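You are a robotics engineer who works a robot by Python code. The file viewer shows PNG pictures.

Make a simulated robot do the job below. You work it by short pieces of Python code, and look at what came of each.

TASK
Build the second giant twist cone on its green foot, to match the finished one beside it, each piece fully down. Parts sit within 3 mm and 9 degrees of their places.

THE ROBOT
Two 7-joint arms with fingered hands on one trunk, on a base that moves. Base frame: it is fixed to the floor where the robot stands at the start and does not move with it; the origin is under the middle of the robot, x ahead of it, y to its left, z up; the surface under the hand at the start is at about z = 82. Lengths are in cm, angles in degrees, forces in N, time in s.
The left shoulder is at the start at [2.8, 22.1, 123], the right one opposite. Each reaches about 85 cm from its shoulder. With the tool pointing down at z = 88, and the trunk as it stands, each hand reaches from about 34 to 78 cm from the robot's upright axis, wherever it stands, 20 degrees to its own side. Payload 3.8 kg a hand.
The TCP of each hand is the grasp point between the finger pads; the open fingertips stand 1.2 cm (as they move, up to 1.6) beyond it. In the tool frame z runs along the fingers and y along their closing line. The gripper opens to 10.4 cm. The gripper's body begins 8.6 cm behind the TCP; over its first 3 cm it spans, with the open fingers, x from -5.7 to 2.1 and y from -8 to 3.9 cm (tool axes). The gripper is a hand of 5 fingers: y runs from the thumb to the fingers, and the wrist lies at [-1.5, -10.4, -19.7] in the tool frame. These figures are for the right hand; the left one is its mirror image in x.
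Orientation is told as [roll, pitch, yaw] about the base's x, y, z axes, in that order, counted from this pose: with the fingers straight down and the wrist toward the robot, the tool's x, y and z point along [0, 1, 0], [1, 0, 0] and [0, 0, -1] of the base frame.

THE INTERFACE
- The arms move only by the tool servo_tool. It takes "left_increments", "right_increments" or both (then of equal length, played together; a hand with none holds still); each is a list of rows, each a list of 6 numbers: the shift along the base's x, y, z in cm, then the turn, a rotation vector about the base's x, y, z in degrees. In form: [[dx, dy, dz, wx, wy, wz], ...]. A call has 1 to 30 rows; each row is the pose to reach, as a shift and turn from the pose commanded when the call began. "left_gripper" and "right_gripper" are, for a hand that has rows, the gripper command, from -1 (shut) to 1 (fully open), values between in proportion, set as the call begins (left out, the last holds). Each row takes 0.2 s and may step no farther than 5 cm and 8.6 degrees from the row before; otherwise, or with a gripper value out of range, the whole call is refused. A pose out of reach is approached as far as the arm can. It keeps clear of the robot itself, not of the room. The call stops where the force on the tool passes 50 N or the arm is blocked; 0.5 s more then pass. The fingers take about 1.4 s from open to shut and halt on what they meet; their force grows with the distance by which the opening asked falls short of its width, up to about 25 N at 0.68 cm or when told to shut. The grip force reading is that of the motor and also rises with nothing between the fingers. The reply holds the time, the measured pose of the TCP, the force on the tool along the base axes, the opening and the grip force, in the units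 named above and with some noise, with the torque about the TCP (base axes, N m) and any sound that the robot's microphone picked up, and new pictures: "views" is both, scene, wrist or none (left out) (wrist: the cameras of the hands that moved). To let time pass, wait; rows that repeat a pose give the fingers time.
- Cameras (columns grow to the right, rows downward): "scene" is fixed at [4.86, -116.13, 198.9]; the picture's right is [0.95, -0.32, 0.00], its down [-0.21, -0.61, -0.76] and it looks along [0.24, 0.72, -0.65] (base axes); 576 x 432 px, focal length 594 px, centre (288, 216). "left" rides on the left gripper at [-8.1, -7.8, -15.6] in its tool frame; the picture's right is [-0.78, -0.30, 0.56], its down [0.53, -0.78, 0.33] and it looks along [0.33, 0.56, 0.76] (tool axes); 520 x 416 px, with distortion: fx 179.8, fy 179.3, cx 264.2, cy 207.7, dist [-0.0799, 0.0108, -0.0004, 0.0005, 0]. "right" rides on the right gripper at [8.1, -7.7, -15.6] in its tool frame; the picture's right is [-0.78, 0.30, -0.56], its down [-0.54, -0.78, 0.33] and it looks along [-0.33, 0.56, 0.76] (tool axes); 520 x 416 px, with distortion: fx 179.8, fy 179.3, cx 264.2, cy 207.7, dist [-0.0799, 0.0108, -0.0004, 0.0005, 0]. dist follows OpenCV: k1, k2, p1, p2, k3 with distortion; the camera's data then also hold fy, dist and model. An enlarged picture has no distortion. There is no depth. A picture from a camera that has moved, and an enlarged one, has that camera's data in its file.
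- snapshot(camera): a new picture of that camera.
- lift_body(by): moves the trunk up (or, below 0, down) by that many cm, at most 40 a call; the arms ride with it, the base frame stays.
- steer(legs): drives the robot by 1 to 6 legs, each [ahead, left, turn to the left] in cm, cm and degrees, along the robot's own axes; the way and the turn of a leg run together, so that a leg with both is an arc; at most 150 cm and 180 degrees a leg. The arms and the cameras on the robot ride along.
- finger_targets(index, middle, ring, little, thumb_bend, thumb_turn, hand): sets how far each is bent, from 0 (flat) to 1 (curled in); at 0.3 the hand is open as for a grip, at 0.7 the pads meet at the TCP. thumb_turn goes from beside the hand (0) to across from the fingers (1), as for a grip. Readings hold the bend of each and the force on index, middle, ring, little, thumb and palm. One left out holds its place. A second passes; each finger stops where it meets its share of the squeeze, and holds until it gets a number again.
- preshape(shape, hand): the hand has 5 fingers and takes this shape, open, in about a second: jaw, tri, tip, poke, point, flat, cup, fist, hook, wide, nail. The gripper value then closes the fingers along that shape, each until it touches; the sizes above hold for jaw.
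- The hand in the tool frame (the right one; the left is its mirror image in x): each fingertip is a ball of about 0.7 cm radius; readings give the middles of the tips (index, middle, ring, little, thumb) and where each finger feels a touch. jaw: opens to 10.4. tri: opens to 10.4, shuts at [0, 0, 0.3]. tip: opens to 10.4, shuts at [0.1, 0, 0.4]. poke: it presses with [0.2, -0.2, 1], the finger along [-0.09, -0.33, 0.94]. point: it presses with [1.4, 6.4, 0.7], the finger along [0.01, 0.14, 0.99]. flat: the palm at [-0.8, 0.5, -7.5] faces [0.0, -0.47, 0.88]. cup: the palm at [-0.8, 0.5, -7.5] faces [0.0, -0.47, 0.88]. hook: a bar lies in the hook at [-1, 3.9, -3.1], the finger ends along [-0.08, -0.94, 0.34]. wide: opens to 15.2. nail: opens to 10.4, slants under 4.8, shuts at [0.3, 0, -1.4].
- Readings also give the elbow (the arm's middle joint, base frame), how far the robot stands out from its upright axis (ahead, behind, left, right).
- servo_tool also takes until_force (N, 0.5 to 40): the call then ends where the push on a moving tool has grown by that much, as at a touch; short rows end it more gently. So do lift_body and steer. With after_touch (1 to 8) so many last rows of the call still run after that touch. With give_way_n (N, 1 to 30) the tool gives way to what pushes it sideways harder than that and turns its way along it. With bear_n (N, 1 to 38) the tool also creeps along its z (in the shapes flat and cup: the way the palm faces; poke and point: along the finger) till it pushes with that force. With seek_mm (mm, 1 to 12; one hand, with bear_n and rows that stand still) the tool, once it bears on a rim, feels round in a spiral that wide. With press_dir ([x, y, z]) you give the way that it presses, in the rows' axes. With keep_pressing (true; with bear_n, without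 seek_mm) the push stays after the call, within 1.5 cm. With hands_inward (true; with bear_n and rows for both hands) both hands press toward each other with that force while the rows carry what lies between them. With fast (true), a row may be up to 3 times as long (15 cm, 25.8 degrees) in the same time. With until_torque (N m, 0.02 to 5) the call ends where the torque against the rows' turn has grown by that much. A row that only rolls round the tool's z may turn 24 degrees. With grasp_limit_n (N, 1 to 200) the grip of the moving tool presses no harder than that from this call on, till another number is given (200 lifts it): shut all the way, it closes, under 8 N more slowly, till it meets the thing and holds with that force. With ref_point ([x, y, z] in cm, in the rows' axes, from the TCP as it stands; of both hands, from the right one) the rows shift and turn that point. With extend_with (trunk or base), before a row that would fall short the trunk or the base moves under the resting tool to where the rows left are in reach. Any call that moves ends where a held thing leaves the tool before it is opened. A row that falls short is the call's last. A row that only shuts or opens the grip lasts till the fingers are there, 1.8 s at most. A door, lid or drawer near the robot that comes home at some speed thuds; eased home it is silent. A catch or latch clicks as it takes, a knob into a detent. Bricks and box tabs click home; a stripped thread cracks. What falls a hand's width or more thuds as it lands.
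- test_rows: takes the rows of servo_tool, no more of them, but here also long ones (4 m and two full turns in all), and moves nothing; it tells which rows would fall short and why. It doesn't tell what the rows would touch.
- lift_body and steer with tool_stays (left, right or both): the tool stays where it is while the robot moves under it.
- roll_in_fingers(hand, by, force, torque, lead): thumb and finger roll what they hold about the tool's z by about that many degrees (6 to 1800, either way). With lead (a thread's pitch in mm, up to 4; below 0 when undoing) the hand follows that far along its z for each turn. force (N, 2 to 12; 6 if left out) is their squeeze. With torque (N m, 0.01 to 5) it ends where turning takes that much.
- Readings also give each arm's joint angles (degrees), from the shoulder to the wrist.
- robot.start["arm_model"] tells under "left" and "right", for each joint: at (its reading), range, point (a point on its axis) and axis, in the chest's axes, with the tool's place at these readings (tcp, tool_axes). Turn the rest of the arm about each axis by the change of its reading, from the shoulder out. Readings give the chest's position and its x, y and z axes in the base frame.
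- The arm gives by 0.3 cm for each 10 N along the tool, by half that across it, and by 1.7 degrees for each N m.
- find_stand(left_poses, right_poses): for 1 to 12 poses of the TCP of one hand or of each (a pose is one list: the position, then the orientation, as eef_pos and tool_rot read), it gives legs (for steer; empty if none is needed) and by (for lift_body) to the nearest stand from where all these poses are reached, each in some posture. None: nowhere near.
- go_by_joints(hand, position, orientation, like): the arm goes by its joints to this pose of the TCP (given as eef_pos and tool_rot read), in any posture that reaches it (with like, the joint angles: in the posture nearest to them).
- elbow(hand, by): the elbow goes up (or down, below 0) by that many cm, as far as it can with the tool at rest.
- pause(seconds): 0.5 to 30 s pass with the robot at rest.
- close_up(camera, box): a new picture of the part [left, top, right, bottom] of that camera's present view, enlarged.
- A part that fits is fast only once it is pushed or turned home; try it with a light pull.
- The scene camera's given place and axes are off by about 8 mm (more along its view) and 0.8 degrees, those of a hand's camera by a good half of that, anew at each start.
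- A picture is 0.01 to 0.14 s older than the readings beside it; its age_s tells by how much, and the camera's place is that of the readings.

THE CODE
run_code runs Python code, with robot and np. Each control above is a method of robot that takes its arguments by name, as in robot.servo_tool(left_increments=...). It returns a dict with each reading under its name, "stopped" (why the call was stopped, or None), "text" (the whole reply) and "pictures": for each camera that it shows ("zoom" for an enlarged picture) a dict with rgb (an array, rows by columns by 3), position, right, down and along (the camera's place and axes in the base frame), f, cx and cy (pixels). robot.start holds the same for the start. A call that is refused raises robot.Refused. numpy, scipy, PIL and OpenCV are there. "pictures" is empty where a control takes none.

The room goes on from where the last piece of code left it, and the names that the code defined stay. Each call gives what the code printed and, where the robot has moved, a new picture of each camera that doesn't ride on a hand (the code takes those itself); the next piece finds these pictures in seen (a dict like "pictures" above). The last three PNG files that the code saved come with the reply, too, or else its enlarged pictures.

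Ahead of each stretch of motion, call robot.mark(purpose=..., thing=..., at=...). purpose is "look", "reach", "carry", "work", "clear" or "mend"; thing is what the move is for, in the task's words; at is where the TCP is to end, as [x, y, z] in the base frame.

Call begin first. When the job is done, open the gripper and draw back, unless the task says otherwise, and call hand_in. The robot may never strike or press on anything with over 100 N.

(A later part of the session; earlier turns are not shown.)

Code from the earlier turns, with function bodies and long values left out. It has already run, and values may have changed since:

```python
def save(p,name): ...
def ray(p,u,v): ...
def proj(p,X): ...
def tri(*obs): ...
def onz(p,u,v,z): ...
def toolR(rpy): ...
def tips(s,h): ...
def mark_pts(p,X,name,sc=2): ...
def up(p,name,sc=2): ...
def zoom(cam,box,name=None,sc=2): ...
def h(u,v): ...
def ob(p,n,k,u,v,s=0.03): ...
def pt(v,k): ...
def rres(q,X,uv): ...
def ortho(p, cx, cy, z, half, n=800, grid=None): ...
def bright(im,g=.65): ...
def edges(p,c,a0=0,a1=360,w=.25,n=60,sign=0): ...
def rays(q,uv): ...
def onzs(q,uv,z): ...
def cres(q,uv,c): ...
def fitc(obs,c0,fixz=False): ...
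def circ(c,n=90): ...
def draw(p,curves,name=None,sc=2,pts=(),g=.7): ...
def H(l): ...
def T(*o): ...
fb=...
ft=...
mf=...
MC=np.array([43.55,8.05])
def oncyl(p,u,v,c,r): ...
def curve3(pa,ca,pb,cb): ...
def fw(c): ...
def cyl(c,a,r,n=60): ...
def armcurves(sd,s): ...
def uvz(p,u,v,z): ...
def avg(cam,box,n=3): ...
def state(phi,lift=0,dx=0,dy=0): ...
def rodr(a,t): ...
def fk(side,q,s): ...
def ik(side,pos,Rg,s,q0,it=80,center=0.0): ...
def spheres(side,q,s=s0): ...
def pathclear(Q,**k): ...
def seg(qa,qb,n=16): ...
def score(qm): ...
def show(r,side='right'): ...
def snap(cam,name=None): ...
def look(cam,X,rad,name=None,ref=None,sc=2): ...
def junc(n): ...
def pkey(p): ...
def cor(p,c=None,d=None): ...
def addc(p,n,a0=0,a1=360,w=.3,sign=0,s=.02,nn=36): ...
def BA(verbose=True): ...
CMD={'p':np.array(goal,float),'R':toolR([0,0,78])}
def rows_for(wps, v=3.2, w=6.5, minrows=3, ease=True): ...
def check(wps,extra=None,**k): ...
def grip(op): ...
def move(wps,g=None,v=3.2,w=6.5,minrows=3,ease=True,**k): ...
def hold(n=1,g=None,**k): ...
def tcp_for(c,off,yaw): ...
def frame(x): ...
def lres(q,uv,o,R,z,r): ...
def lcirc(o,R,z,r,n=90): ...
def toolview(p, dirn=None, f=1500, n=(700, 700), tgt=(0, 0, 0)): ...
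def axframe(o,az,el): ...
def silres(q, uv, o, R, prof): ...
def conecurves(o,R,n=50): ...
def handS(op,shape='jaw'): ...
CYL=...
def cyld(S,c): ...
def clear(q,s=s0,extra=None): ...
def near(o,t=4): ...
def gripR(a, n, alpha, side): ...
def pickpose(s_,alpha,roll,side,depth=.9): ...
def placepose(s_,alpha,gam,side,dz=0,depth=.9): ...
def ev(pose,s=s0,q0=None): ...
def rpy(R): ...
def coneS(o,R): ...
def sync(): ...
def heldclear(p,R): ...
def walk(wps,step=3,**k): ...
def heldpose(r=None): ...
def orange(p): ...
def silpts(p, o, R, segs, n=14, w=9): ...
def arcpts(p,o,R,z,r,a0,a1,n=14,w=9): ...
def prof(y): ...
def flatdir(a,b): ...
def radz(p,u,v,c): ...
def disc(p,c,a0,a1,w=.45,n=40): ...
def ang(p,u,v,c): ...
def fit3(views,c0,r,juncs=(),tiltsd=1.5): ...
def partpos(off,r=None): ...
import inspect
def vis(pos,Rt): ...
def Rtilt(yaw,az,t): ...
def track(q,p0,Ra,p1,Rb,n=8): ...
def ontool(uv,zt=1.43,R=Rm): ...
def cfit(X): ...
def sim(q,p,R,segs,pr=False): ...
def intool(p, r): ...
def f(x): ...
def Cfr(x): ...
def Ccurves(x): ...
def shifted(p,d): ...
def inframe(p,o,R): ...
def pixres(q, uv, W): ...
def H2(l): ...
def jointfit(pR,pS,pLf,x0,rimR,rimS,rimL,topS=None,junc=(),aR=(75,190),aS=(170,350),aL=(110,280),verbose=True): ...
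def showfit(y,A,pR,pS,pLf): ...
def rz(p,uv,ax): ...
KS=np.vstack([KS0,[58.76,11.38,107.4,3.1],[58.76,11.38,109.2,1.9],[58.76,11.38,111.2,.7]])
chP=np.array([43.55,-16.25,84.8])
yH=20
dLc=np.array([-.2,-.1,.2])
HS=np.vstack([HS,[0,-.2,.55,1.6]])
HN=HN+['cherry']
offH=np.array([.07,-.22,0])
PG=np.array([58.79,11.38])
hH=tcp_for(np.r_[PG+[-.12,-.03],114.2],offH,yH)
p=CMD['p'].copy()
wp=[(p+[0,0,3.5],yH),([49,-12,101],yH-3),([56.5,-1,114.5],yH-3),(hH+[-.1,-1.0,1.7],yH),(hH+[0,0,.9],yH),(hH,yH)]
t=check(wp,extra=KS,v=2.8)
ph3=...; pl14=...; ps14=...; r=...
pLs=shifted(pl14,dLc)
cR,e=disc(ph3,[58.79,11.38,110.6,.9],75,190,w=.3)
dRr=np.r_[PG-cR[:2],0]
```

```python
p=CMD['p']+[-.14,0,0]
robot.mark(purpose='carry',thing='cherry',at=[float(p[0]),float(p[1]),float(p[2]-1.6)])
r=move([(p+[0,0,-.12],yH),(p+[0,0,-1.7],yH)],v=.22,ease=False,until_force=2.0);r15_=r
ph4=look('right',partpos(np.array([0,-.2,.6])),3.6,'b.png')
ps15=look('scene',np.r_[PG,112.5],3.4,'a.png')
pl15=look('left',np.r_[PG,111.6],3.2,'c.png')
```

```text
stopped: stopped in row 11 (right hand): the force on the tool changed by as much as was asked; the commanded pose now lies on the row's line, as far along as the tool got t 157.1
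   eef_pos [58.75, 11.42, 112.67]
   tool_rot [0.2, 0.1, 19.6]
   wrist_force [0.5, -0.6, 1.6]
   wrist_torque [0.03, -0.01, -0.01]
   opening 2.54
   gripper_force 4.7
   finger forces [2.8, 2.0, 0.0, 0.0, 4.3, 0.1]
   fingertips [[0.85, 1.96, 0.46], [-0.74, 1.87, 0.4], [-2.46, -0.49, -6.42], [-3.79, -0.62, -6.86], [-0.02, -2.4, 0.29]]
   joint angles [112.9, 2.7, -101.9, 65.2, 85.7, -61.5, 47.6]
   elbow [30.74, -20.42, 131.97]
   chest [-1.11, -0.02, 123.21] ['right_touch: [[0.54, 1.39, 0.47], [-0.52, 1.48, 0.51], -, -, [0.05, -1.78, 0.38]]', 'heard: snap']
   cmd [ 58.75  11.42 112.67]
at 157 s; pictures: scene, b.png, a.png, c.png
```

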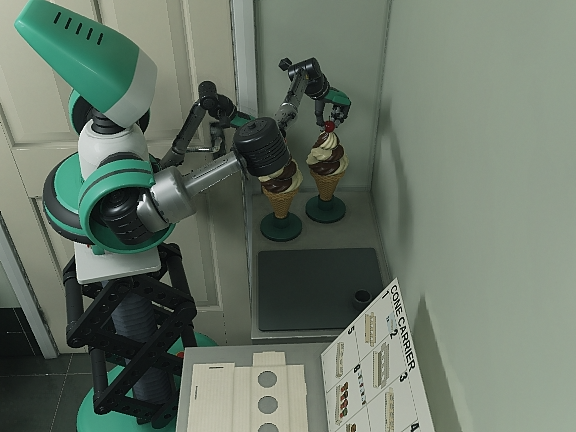

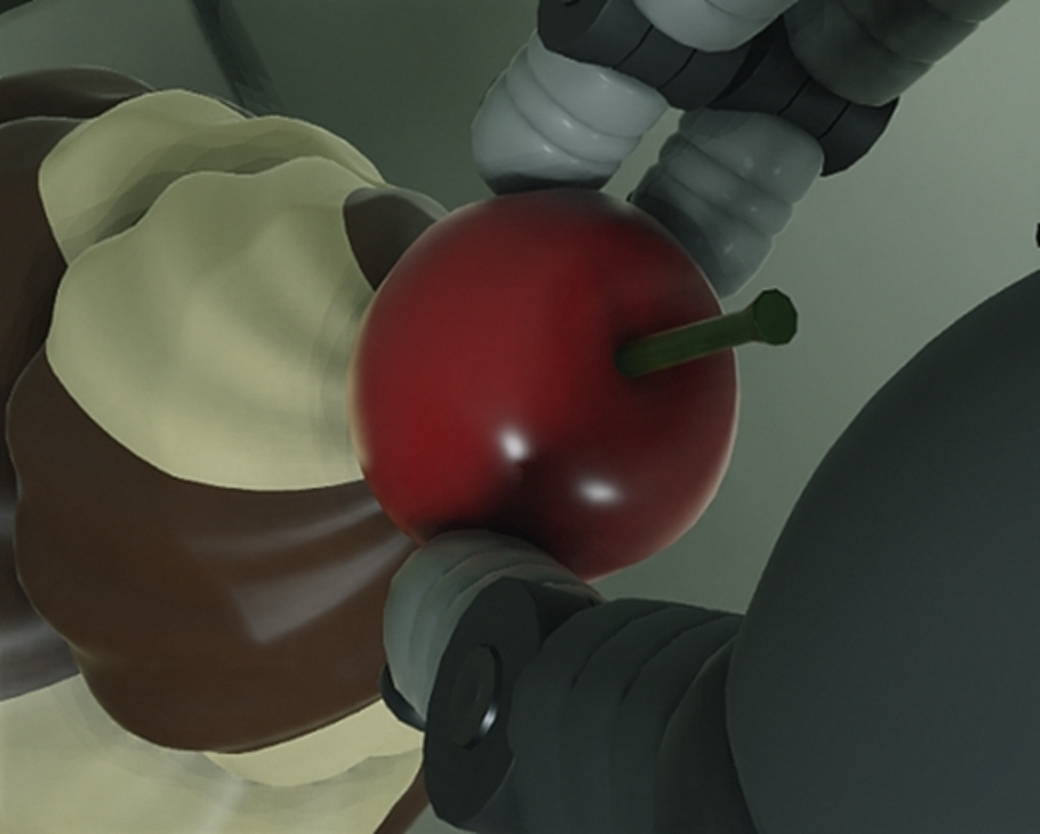

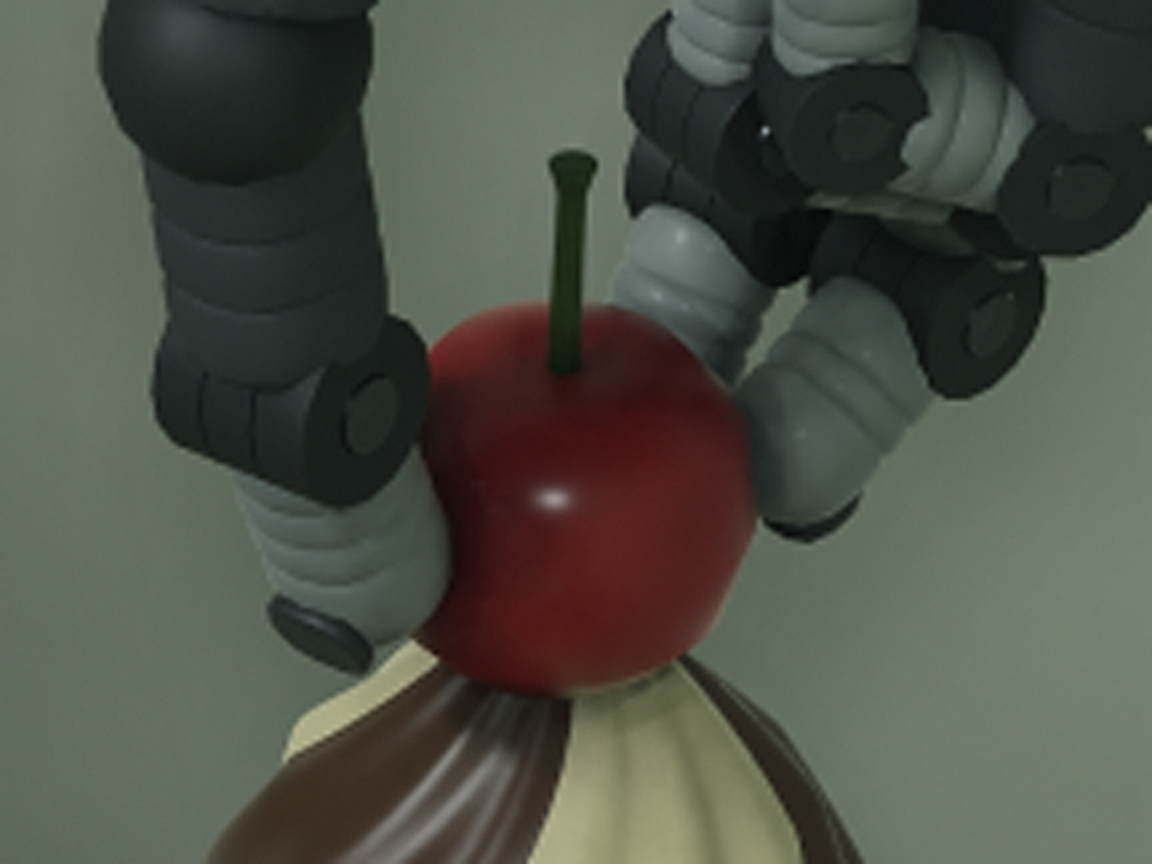

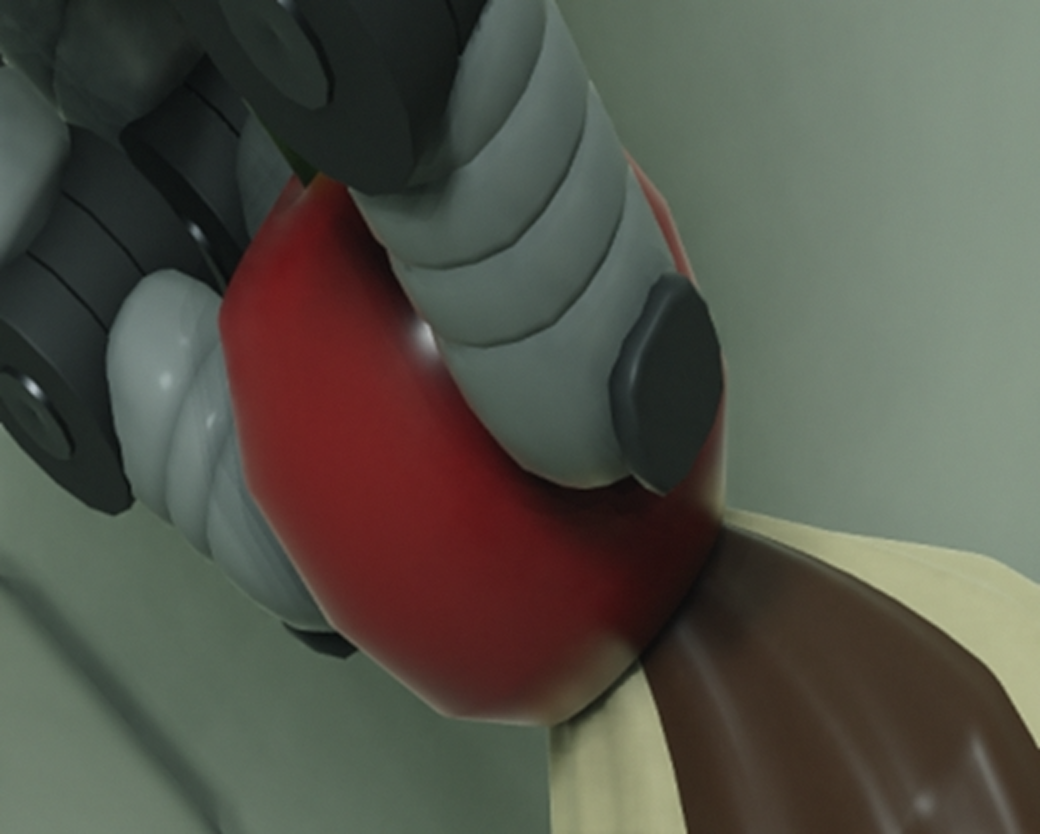

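```python
print(r['text'])
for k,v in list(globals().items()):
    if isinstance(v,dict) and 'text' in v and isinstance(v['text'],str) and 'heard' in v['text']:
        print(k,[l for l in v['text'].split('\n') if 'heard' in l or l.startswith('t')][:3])
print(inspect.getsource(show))
print(rz(shifted(pl15,dLc),[(552,726),(724,515),(447,716),(221,312)],PG).round(2))
print(rz(ps15,[(573,165),(565,372)],PG).round(2))
```

```text
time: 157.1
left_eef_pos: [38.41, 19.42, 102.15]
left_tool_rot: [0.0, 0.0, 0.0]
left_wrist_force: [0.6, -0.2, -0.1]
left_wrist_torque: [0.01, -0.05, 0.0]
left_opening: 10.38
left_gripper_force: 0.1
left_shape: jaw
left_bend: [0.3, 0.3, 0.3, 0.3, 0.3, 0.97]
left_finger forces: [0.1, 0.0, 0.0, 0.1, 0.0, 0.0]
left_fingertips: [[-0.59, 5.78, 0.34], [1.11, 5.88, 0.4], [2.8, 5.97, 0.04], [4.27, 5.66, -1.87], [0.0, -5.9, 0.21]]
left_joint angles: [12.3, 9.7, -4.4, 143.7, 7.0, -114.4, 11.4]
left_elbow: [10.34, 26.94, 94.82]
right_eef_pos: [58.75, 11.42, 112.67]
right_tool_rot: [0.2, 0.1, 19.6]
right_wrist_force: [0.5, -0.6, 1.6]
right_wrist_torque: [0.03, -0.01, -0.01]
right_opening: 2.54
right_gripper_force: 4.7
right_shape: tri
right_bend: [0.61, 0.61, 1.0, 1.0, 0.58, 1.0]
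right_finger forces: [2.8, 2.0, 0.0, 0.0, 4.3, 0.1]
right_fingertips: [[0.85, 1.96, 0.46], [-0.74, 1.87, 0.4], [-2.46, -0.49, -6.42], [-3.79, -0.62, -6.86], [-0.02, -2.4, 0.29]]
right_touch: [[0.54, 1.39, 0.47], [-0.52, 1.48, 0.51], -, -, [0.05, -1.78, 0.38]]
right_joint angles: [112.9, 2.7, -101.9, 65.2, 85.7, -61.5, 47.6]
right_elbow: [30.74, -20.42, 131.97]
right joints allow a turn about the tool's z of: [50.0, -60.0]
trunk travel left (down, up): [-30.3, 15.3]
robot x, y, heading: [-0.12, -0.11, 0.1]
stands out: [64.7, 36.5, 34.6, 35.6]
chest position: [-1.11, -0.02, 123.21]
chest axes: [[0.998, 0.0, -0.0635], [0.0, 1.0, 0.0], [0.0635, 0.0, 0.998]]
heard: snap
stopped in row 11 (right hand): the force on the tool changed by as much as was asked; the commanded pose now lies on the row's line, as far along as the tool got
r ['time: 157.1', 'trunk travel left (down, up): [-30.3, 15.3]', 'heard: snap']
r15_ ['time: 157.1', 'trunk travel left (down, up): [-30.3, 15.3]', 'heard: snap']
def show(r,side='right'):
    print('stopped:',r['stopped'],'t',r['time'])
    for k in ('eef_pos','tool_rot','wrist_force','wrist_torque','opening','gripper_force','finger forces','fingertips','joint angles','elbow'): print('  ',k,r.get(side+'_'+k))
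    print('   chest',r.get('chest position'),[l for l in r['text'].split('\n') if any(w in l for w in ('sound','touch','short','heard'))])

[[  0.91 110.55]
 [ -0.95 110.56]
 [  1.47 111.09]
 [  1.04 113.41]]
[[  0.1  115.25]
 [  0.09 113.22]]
at 157 s; pictures: none, as the robot has not moved
```

```python
robot.mark(purpose='work',thing='cherry (press the stack fully down)',at=[float(CMD['p'][0]),float(CMD['p'][1]),float(CMD['p'][2]-.3)])
r=hold(8,g=-1,grasp_limit_n=14,bear_n=10);r16_=r
print([l for l in r['text'].split('\n') if not l.startswith(('left_','right_','chest','trunk','stands'))])
ps16=look('scene',np.r_[PG,112.5],3.4,'a.png')
pl16=look('left',np.r_[PG,111.6],3.2,'c.png')
```

```text
stopped: None t 159.1
   eef_pos [58.76, 11.42, 112.59]
   tool_rot [0.3, -0.4, 19.7]
   wrist_force [0.1, 0.9, 9.6]
   wrist_torque [0.0, 0.0, 0.0]
   opening 2.58
   gripper_force 13.6
   finger forces [7.7, 7.9, 0.0, 0.1, 14.8, 0.0]
   fingertips [[0.92, 1.76, 0.34], [-0.89, 1.79, 0.32], [-2.42, -0.35, -6.52], [-3.66, -0.65, -6.97], [-0.03, -2.18, 0.38]]
   joint angles [112.7, 2.9, -101.9, 65.5, 85.2, -61.2, 48.0]
   elbow [30.46, -20.83, 132.12]
   chest [-1.2, 0.06, 123.13] ['right_touch: [[0.59, 1.51, 0.45], [-0.66, 1.4, 0.38], -, -, [-0.02, -1.63, 0.35]]']
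['time: 159.1', "right joints allow a turn about the tool's z of: [50.0, -60.0]", 'robot x, y, heading: [-0.12, -0.11, 0.1]']
at 159 s; pictures: scene, a.png, c.png
```

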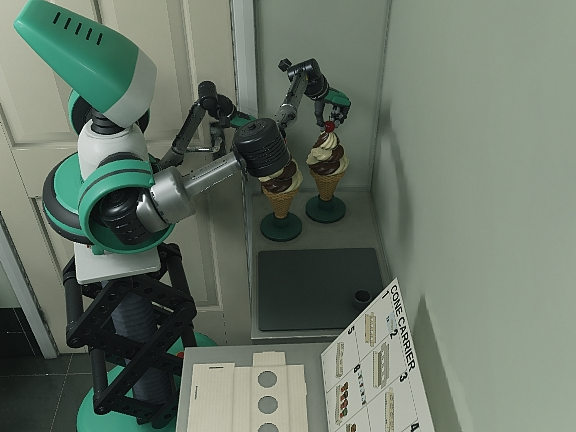

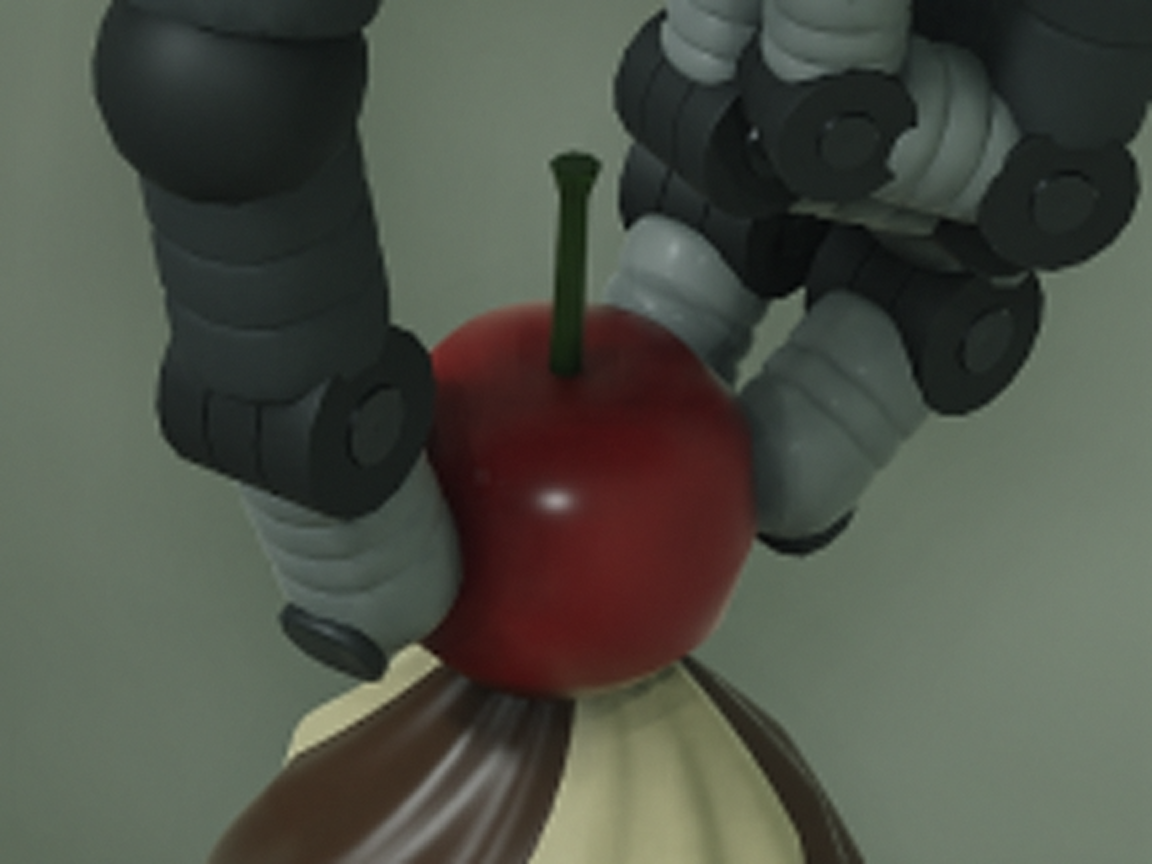

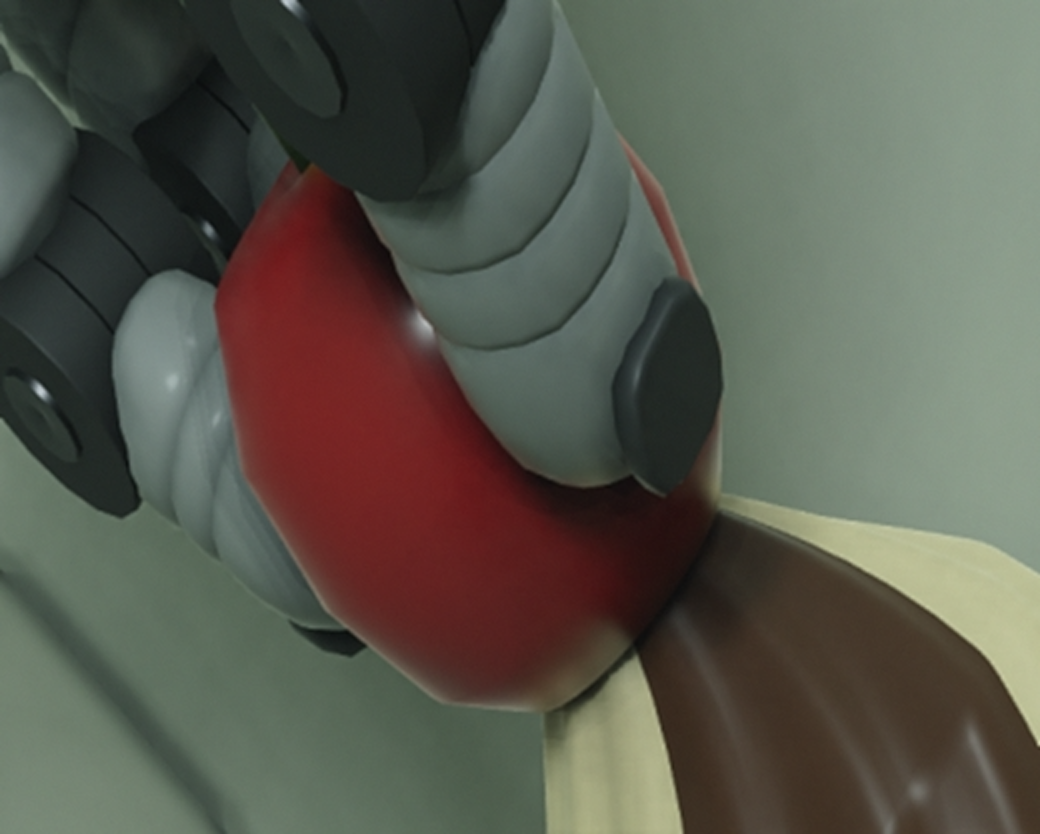

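```python
KS=np.vstack([KS,[58.76,11.38,111.95,1.75],[58.76,11.38,114,.3],[58.76,11.38,115.1,.35]])
HS,HN=handS(7.5,'tri');p=CMD['p'].copy()
wp=[(p+[0,-.1,2.5],yH),(p+[-.5,-5,4.6],yH),([55.5,-5,113],yH),([47,-19,99],yH)]
t=check(wp,extra=KS,v=3.0)
if t.startswith('every'):
    robot.mark(purpose='clear',thing='cherry',at=[47,-19,99])
    hold(4,g=grip(7.5))
    r=move(wp,v=3.0)
    pF1=look('scene',[51,10,100],17,'a.png')
    pF2=look('scene',[51,10,108],11,'b.png')
    pF3=snap('right','c.png')
```

```text
18 rows; every row is in reach 
  [ 110.   68. -115.  123.   64.  -49.   46.] {'front': (7.8, 'pip'), 'leftwall': (4.2, 'pip'), 'table': (15.6, 'tip'), 'model': (8.6, 'tip'), 'poster': (17.1, 'palm'), 'larm': (13.4, 'tip'), 'extra': (2.2, 'tip'), 'stand': (13.2, 'tip'), 'foot': (25.9, 'tip'), 'mfoot': (24.2, 'tip')}
stopped: None t 162.2
   eef_pos [58.84, 11.4, 112.63]
   tool_rot [0.3, -0.4, 19.7]
   wrist_force [0.0, -0.3, 0.0]
   wrist_torque [0.03, 0.02, 0.03]
   opening 7.52
   gripper_force 0.1
   finger forces [0.1, 0.0, 0.1, 0.1, 0.1, 0.1]
   fingertips [[0.93, 4.36, 0.36], [-0.89, 4.44, 0.41], [-2.52, -0.63, -5.57], [-3.55, -0.77, -6.25], [0.01, -4.61, 0.37]]
   joint angles [112.7, 3.0, -101.7, 65.4, 85.1, -61.3, 47.9]
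   elbow [30.46, -20.83, 132.12]
   chest [-1.2, -0.16, 123.18] []
stopped: None t 166.3
   eef_pos [46.99, -19.05, 98.24]
   tool_rot [-0.2, 0.7, 20.2]
   wrist_force [0.1, 0.0, 0.2]
   wrist_torque [0.01, -0.01, 0.02]
   opening 7.52
   gripper_force 0.0
   finger forces [0.0, 0.1, 0.0, 0.1, 0.1, 0.0]
   fingertips [[0.93, 4.36, 0.36], [-0.89, 4.44, 0.41], [-2.52, -0.63, -5.57], [-3.55, -0.77, -6.25], [0.01, -4.61, 0.37]]
   joint angles [108.9, 67.1, -114.9, 122.0, 63.4, -49.3, 45.4]
   elbow [16.54, -48.05, 125.16]
   chest [-1.15, -0.02, 122.97] []
   cmd [ 47. -19.  99.]
at 166 s; pictures: scene, a.png, b.png, c.png
```

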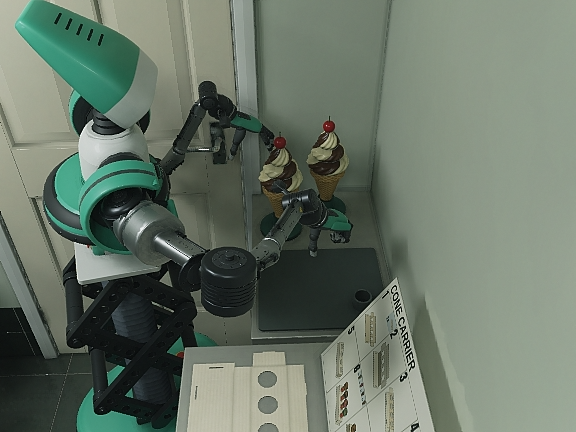

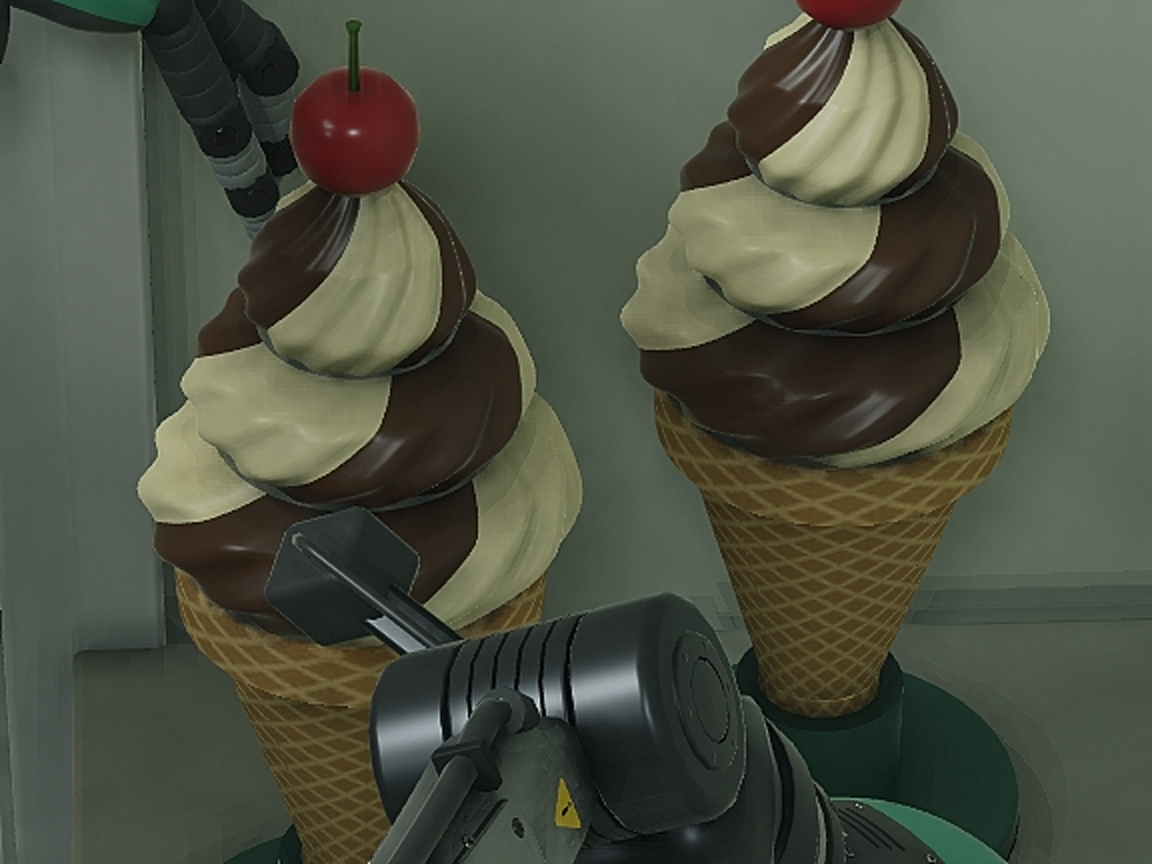

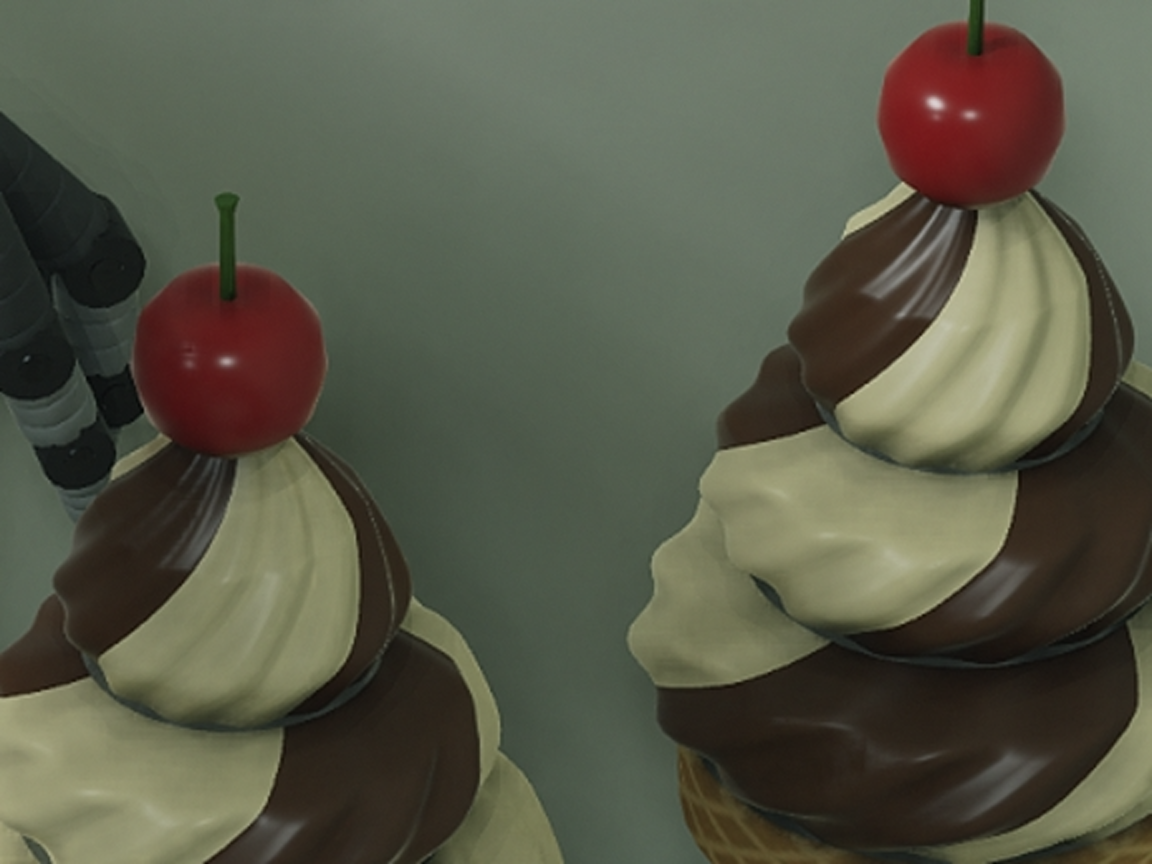

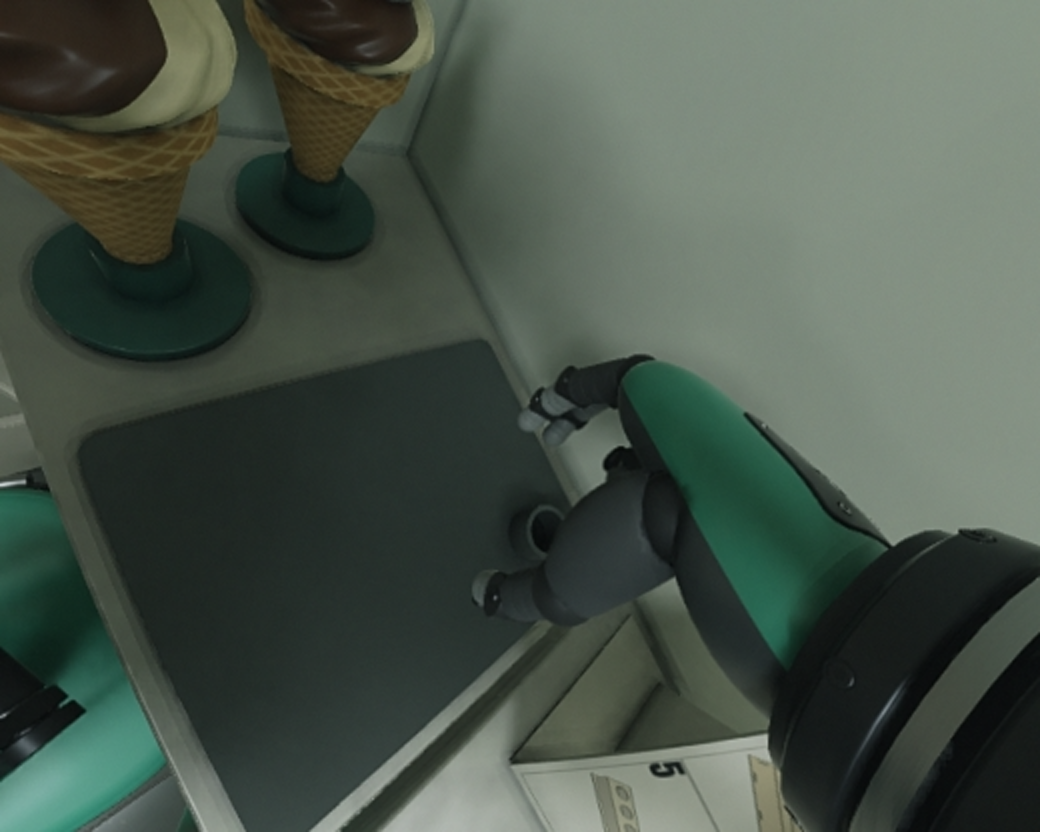

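```python
sN=look('scene',[58.8,11.4,113.2],3.4,'a.png');sM=look('scene',[43.55,8.05,113.2],3.4,'b.png')
lN=look('left',[58.8,11.4,113.0],4.0,'c.png')
```

```text
at 166 s; pictures: a.png, b.png, c.png
```

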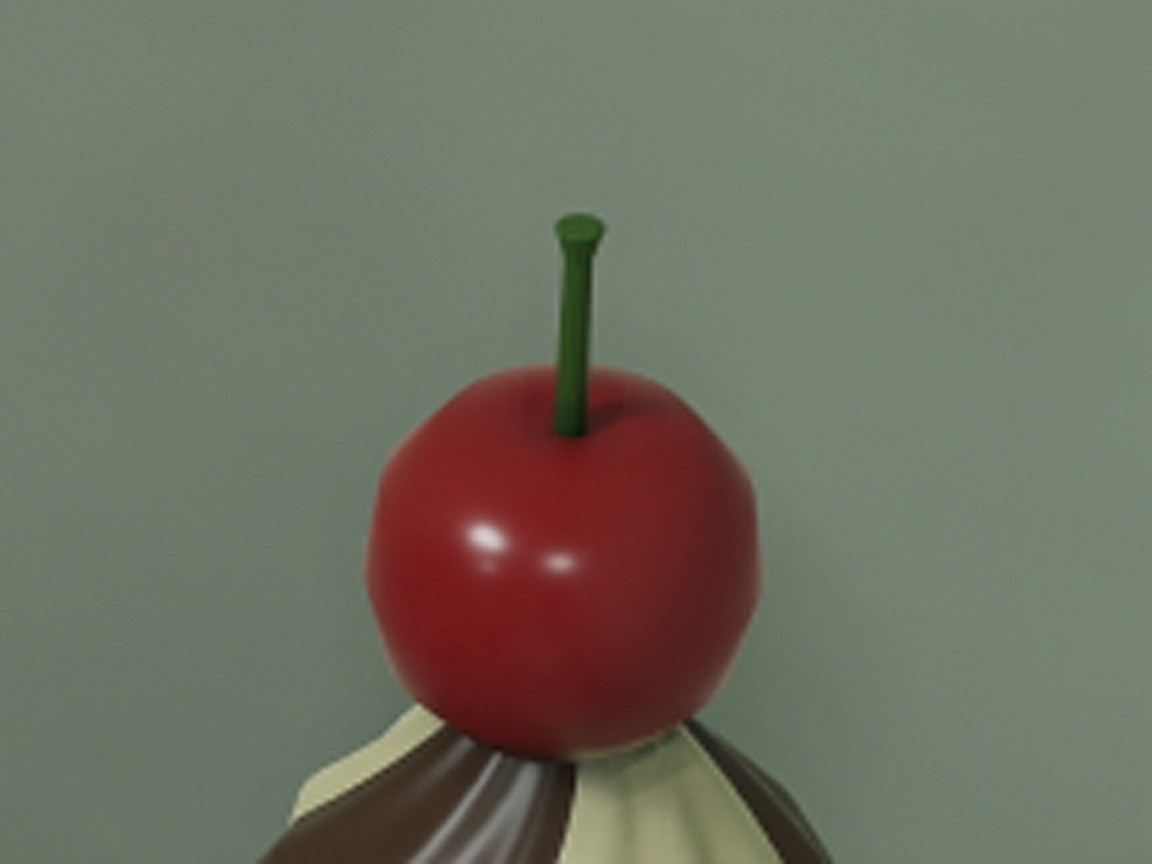

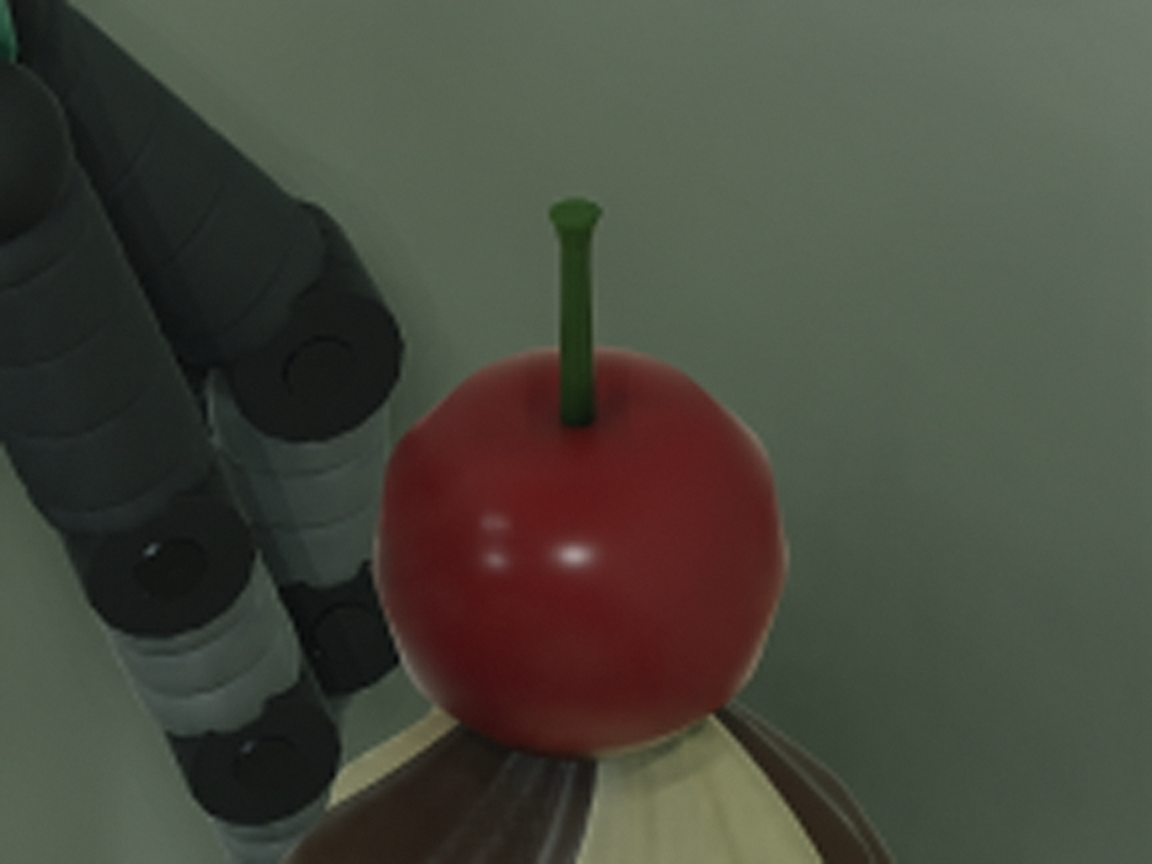

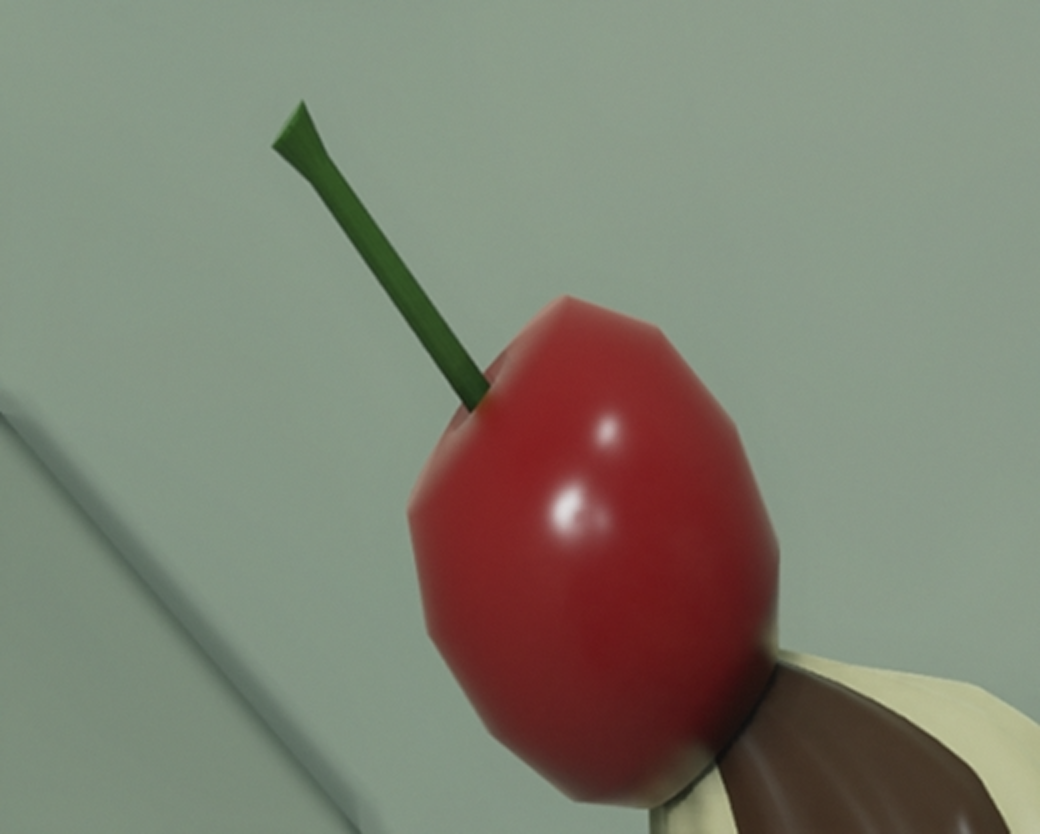

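```python
lM=look('left',[43.55,8.05,113.6],3.0,'a.png')
fN=look('right',[58.84,11.5,86],7,'b.png');fM=look('right',[43.55,8.05,86],7,'c.png')
```

```text
at 166 s; pictures: a.png, b.png, c.png
```

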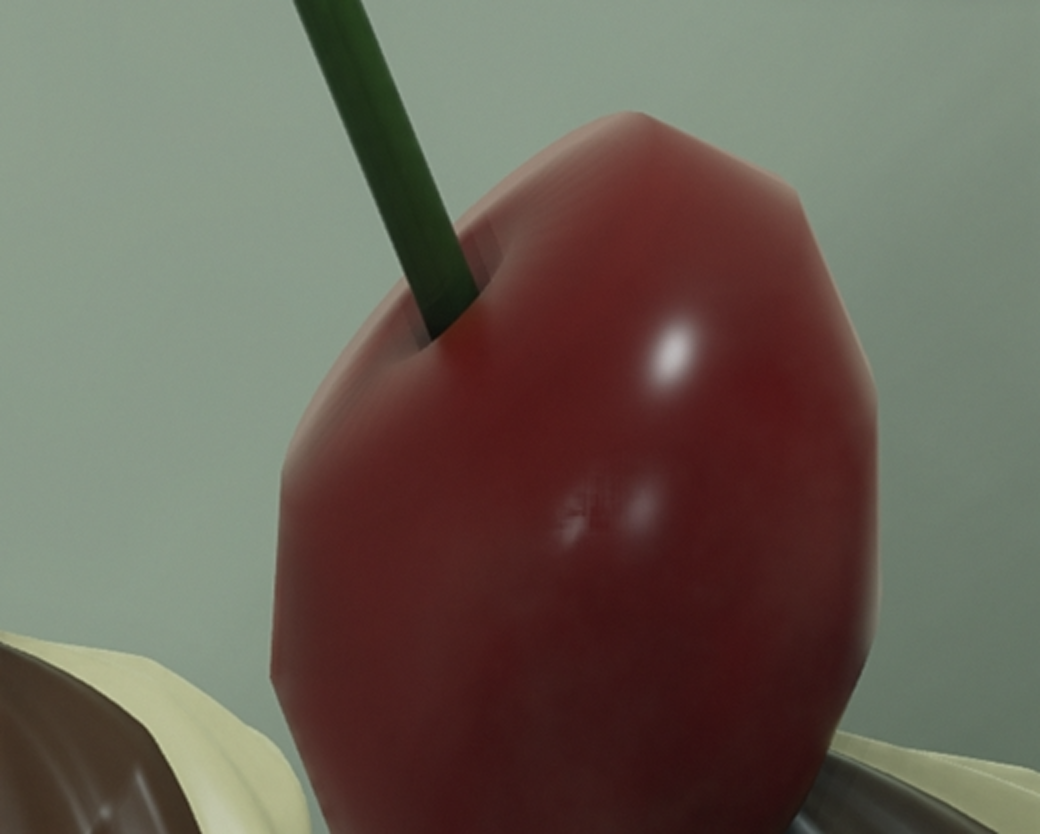

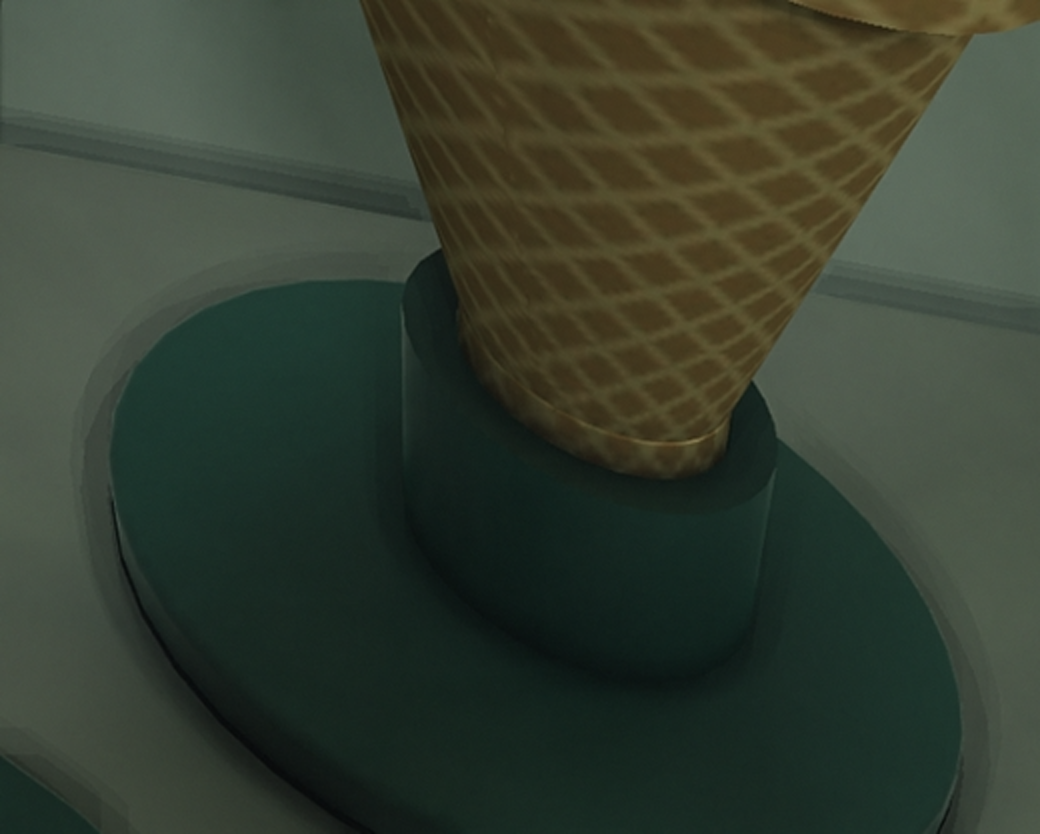

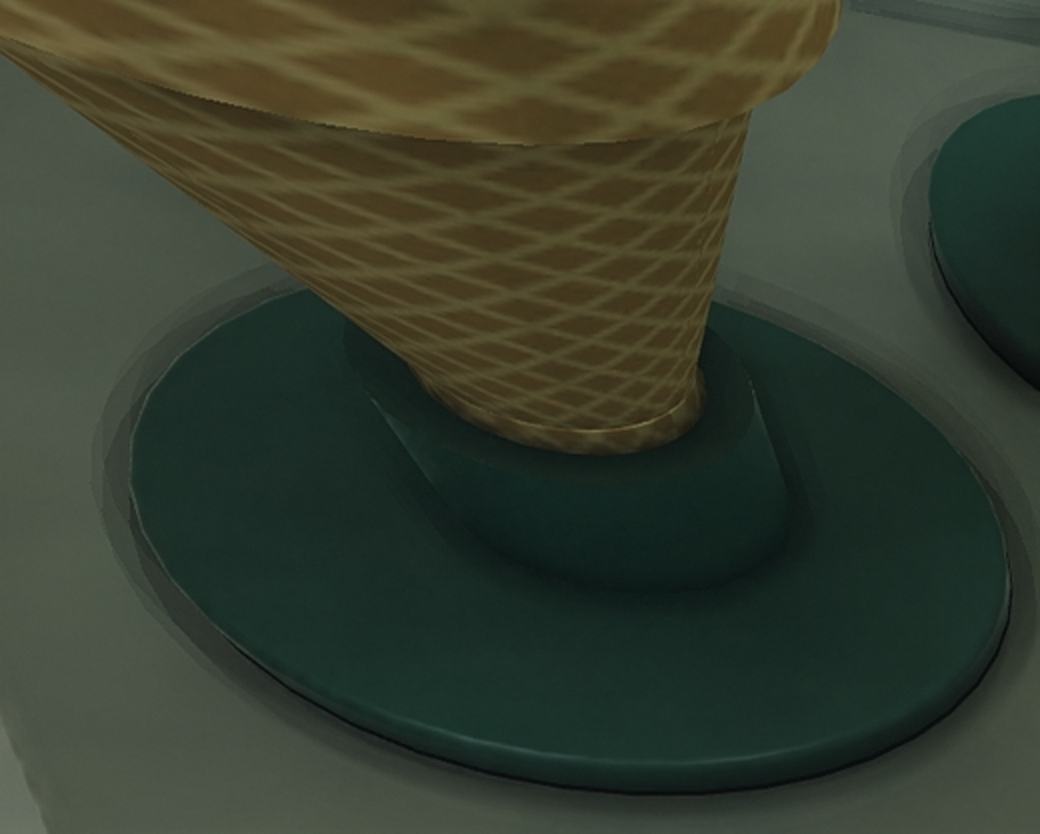

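```python
print('new  tip',T((sN,580,229),(shifted(lN,dLc),288,123)),'model stem base',T((sM,578,420),(shifted(lM,dLc*.5),455,322)),'new stem base',T((sN,570,430),(shifted(lN,dLc),481,400)))
for nm,p_,uv,ax in [('new',sN,[(580,229),(564,568)],[58.84,11.5]),('model',sM,[(575,214),(582,555)],MC[:2])]: print(nm,rz(p_,uv,np.array(ax)).round(2).tolist())
cF,e=disc(fN,[58.84,11.5,83.0,6.05],120,330,w=.5);cFM,e2=disc(fM,[43.55,8.05,83.0,6.05],150,360,w=.5);print(cF.round(2),len(e),cFM.round(2),len(e2),'foot to foot',(cF-cFM)[:2].round(2))
```

```text
new  tip (array([ 58.68,  11.28, 115.44]), [0.09, 0.09]) model stem base (array([ 43.59,   8.05, 113.37]), [0.01, 0.01]) new stem base (array([ 58.68,  11.28, 113.47]), [0.09, 0.09])
new [[0.04, 115.17], [0.04, 111.82]]
model [[-0.03, 115.35], [-0.05, 112.04]]
[58.84 11.54 83.    6.05] 12 [43.54  8.22 83.    6.05] 19 foot to foot [15.3   3.32]
at 166 s; pictures: none, as the robot has not moved
```

```python
plF=snap('left')
lfN=look('left',[58.84,15.5,83.5],4.5,'a.png',ref=plF);lfM=look('left',[43.55,8.05,83.5],7.5,'b.png',ref=plF)
draw(lfN,[circ([58.84,11.56,83.0,6.05]),circ([58.84,11.56,82.3,6.05])],'a.png',g=.6);draw(lfM,[circ([43.55,8.05,83.0,6.05]),circ([43.55,8.05,82.3,6.05])],'b.png',g=.6)
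print(fb,ft,mf)
```

```text
[58.74676333 11.50814625 82.1305396   6.20327541] [58.73885658 11.50956569 83.27956269  6.09391957] [43.42511054  7.95332064 83.24999843  6.23329482]
at 166 s; pictures: a.png, b.png
```

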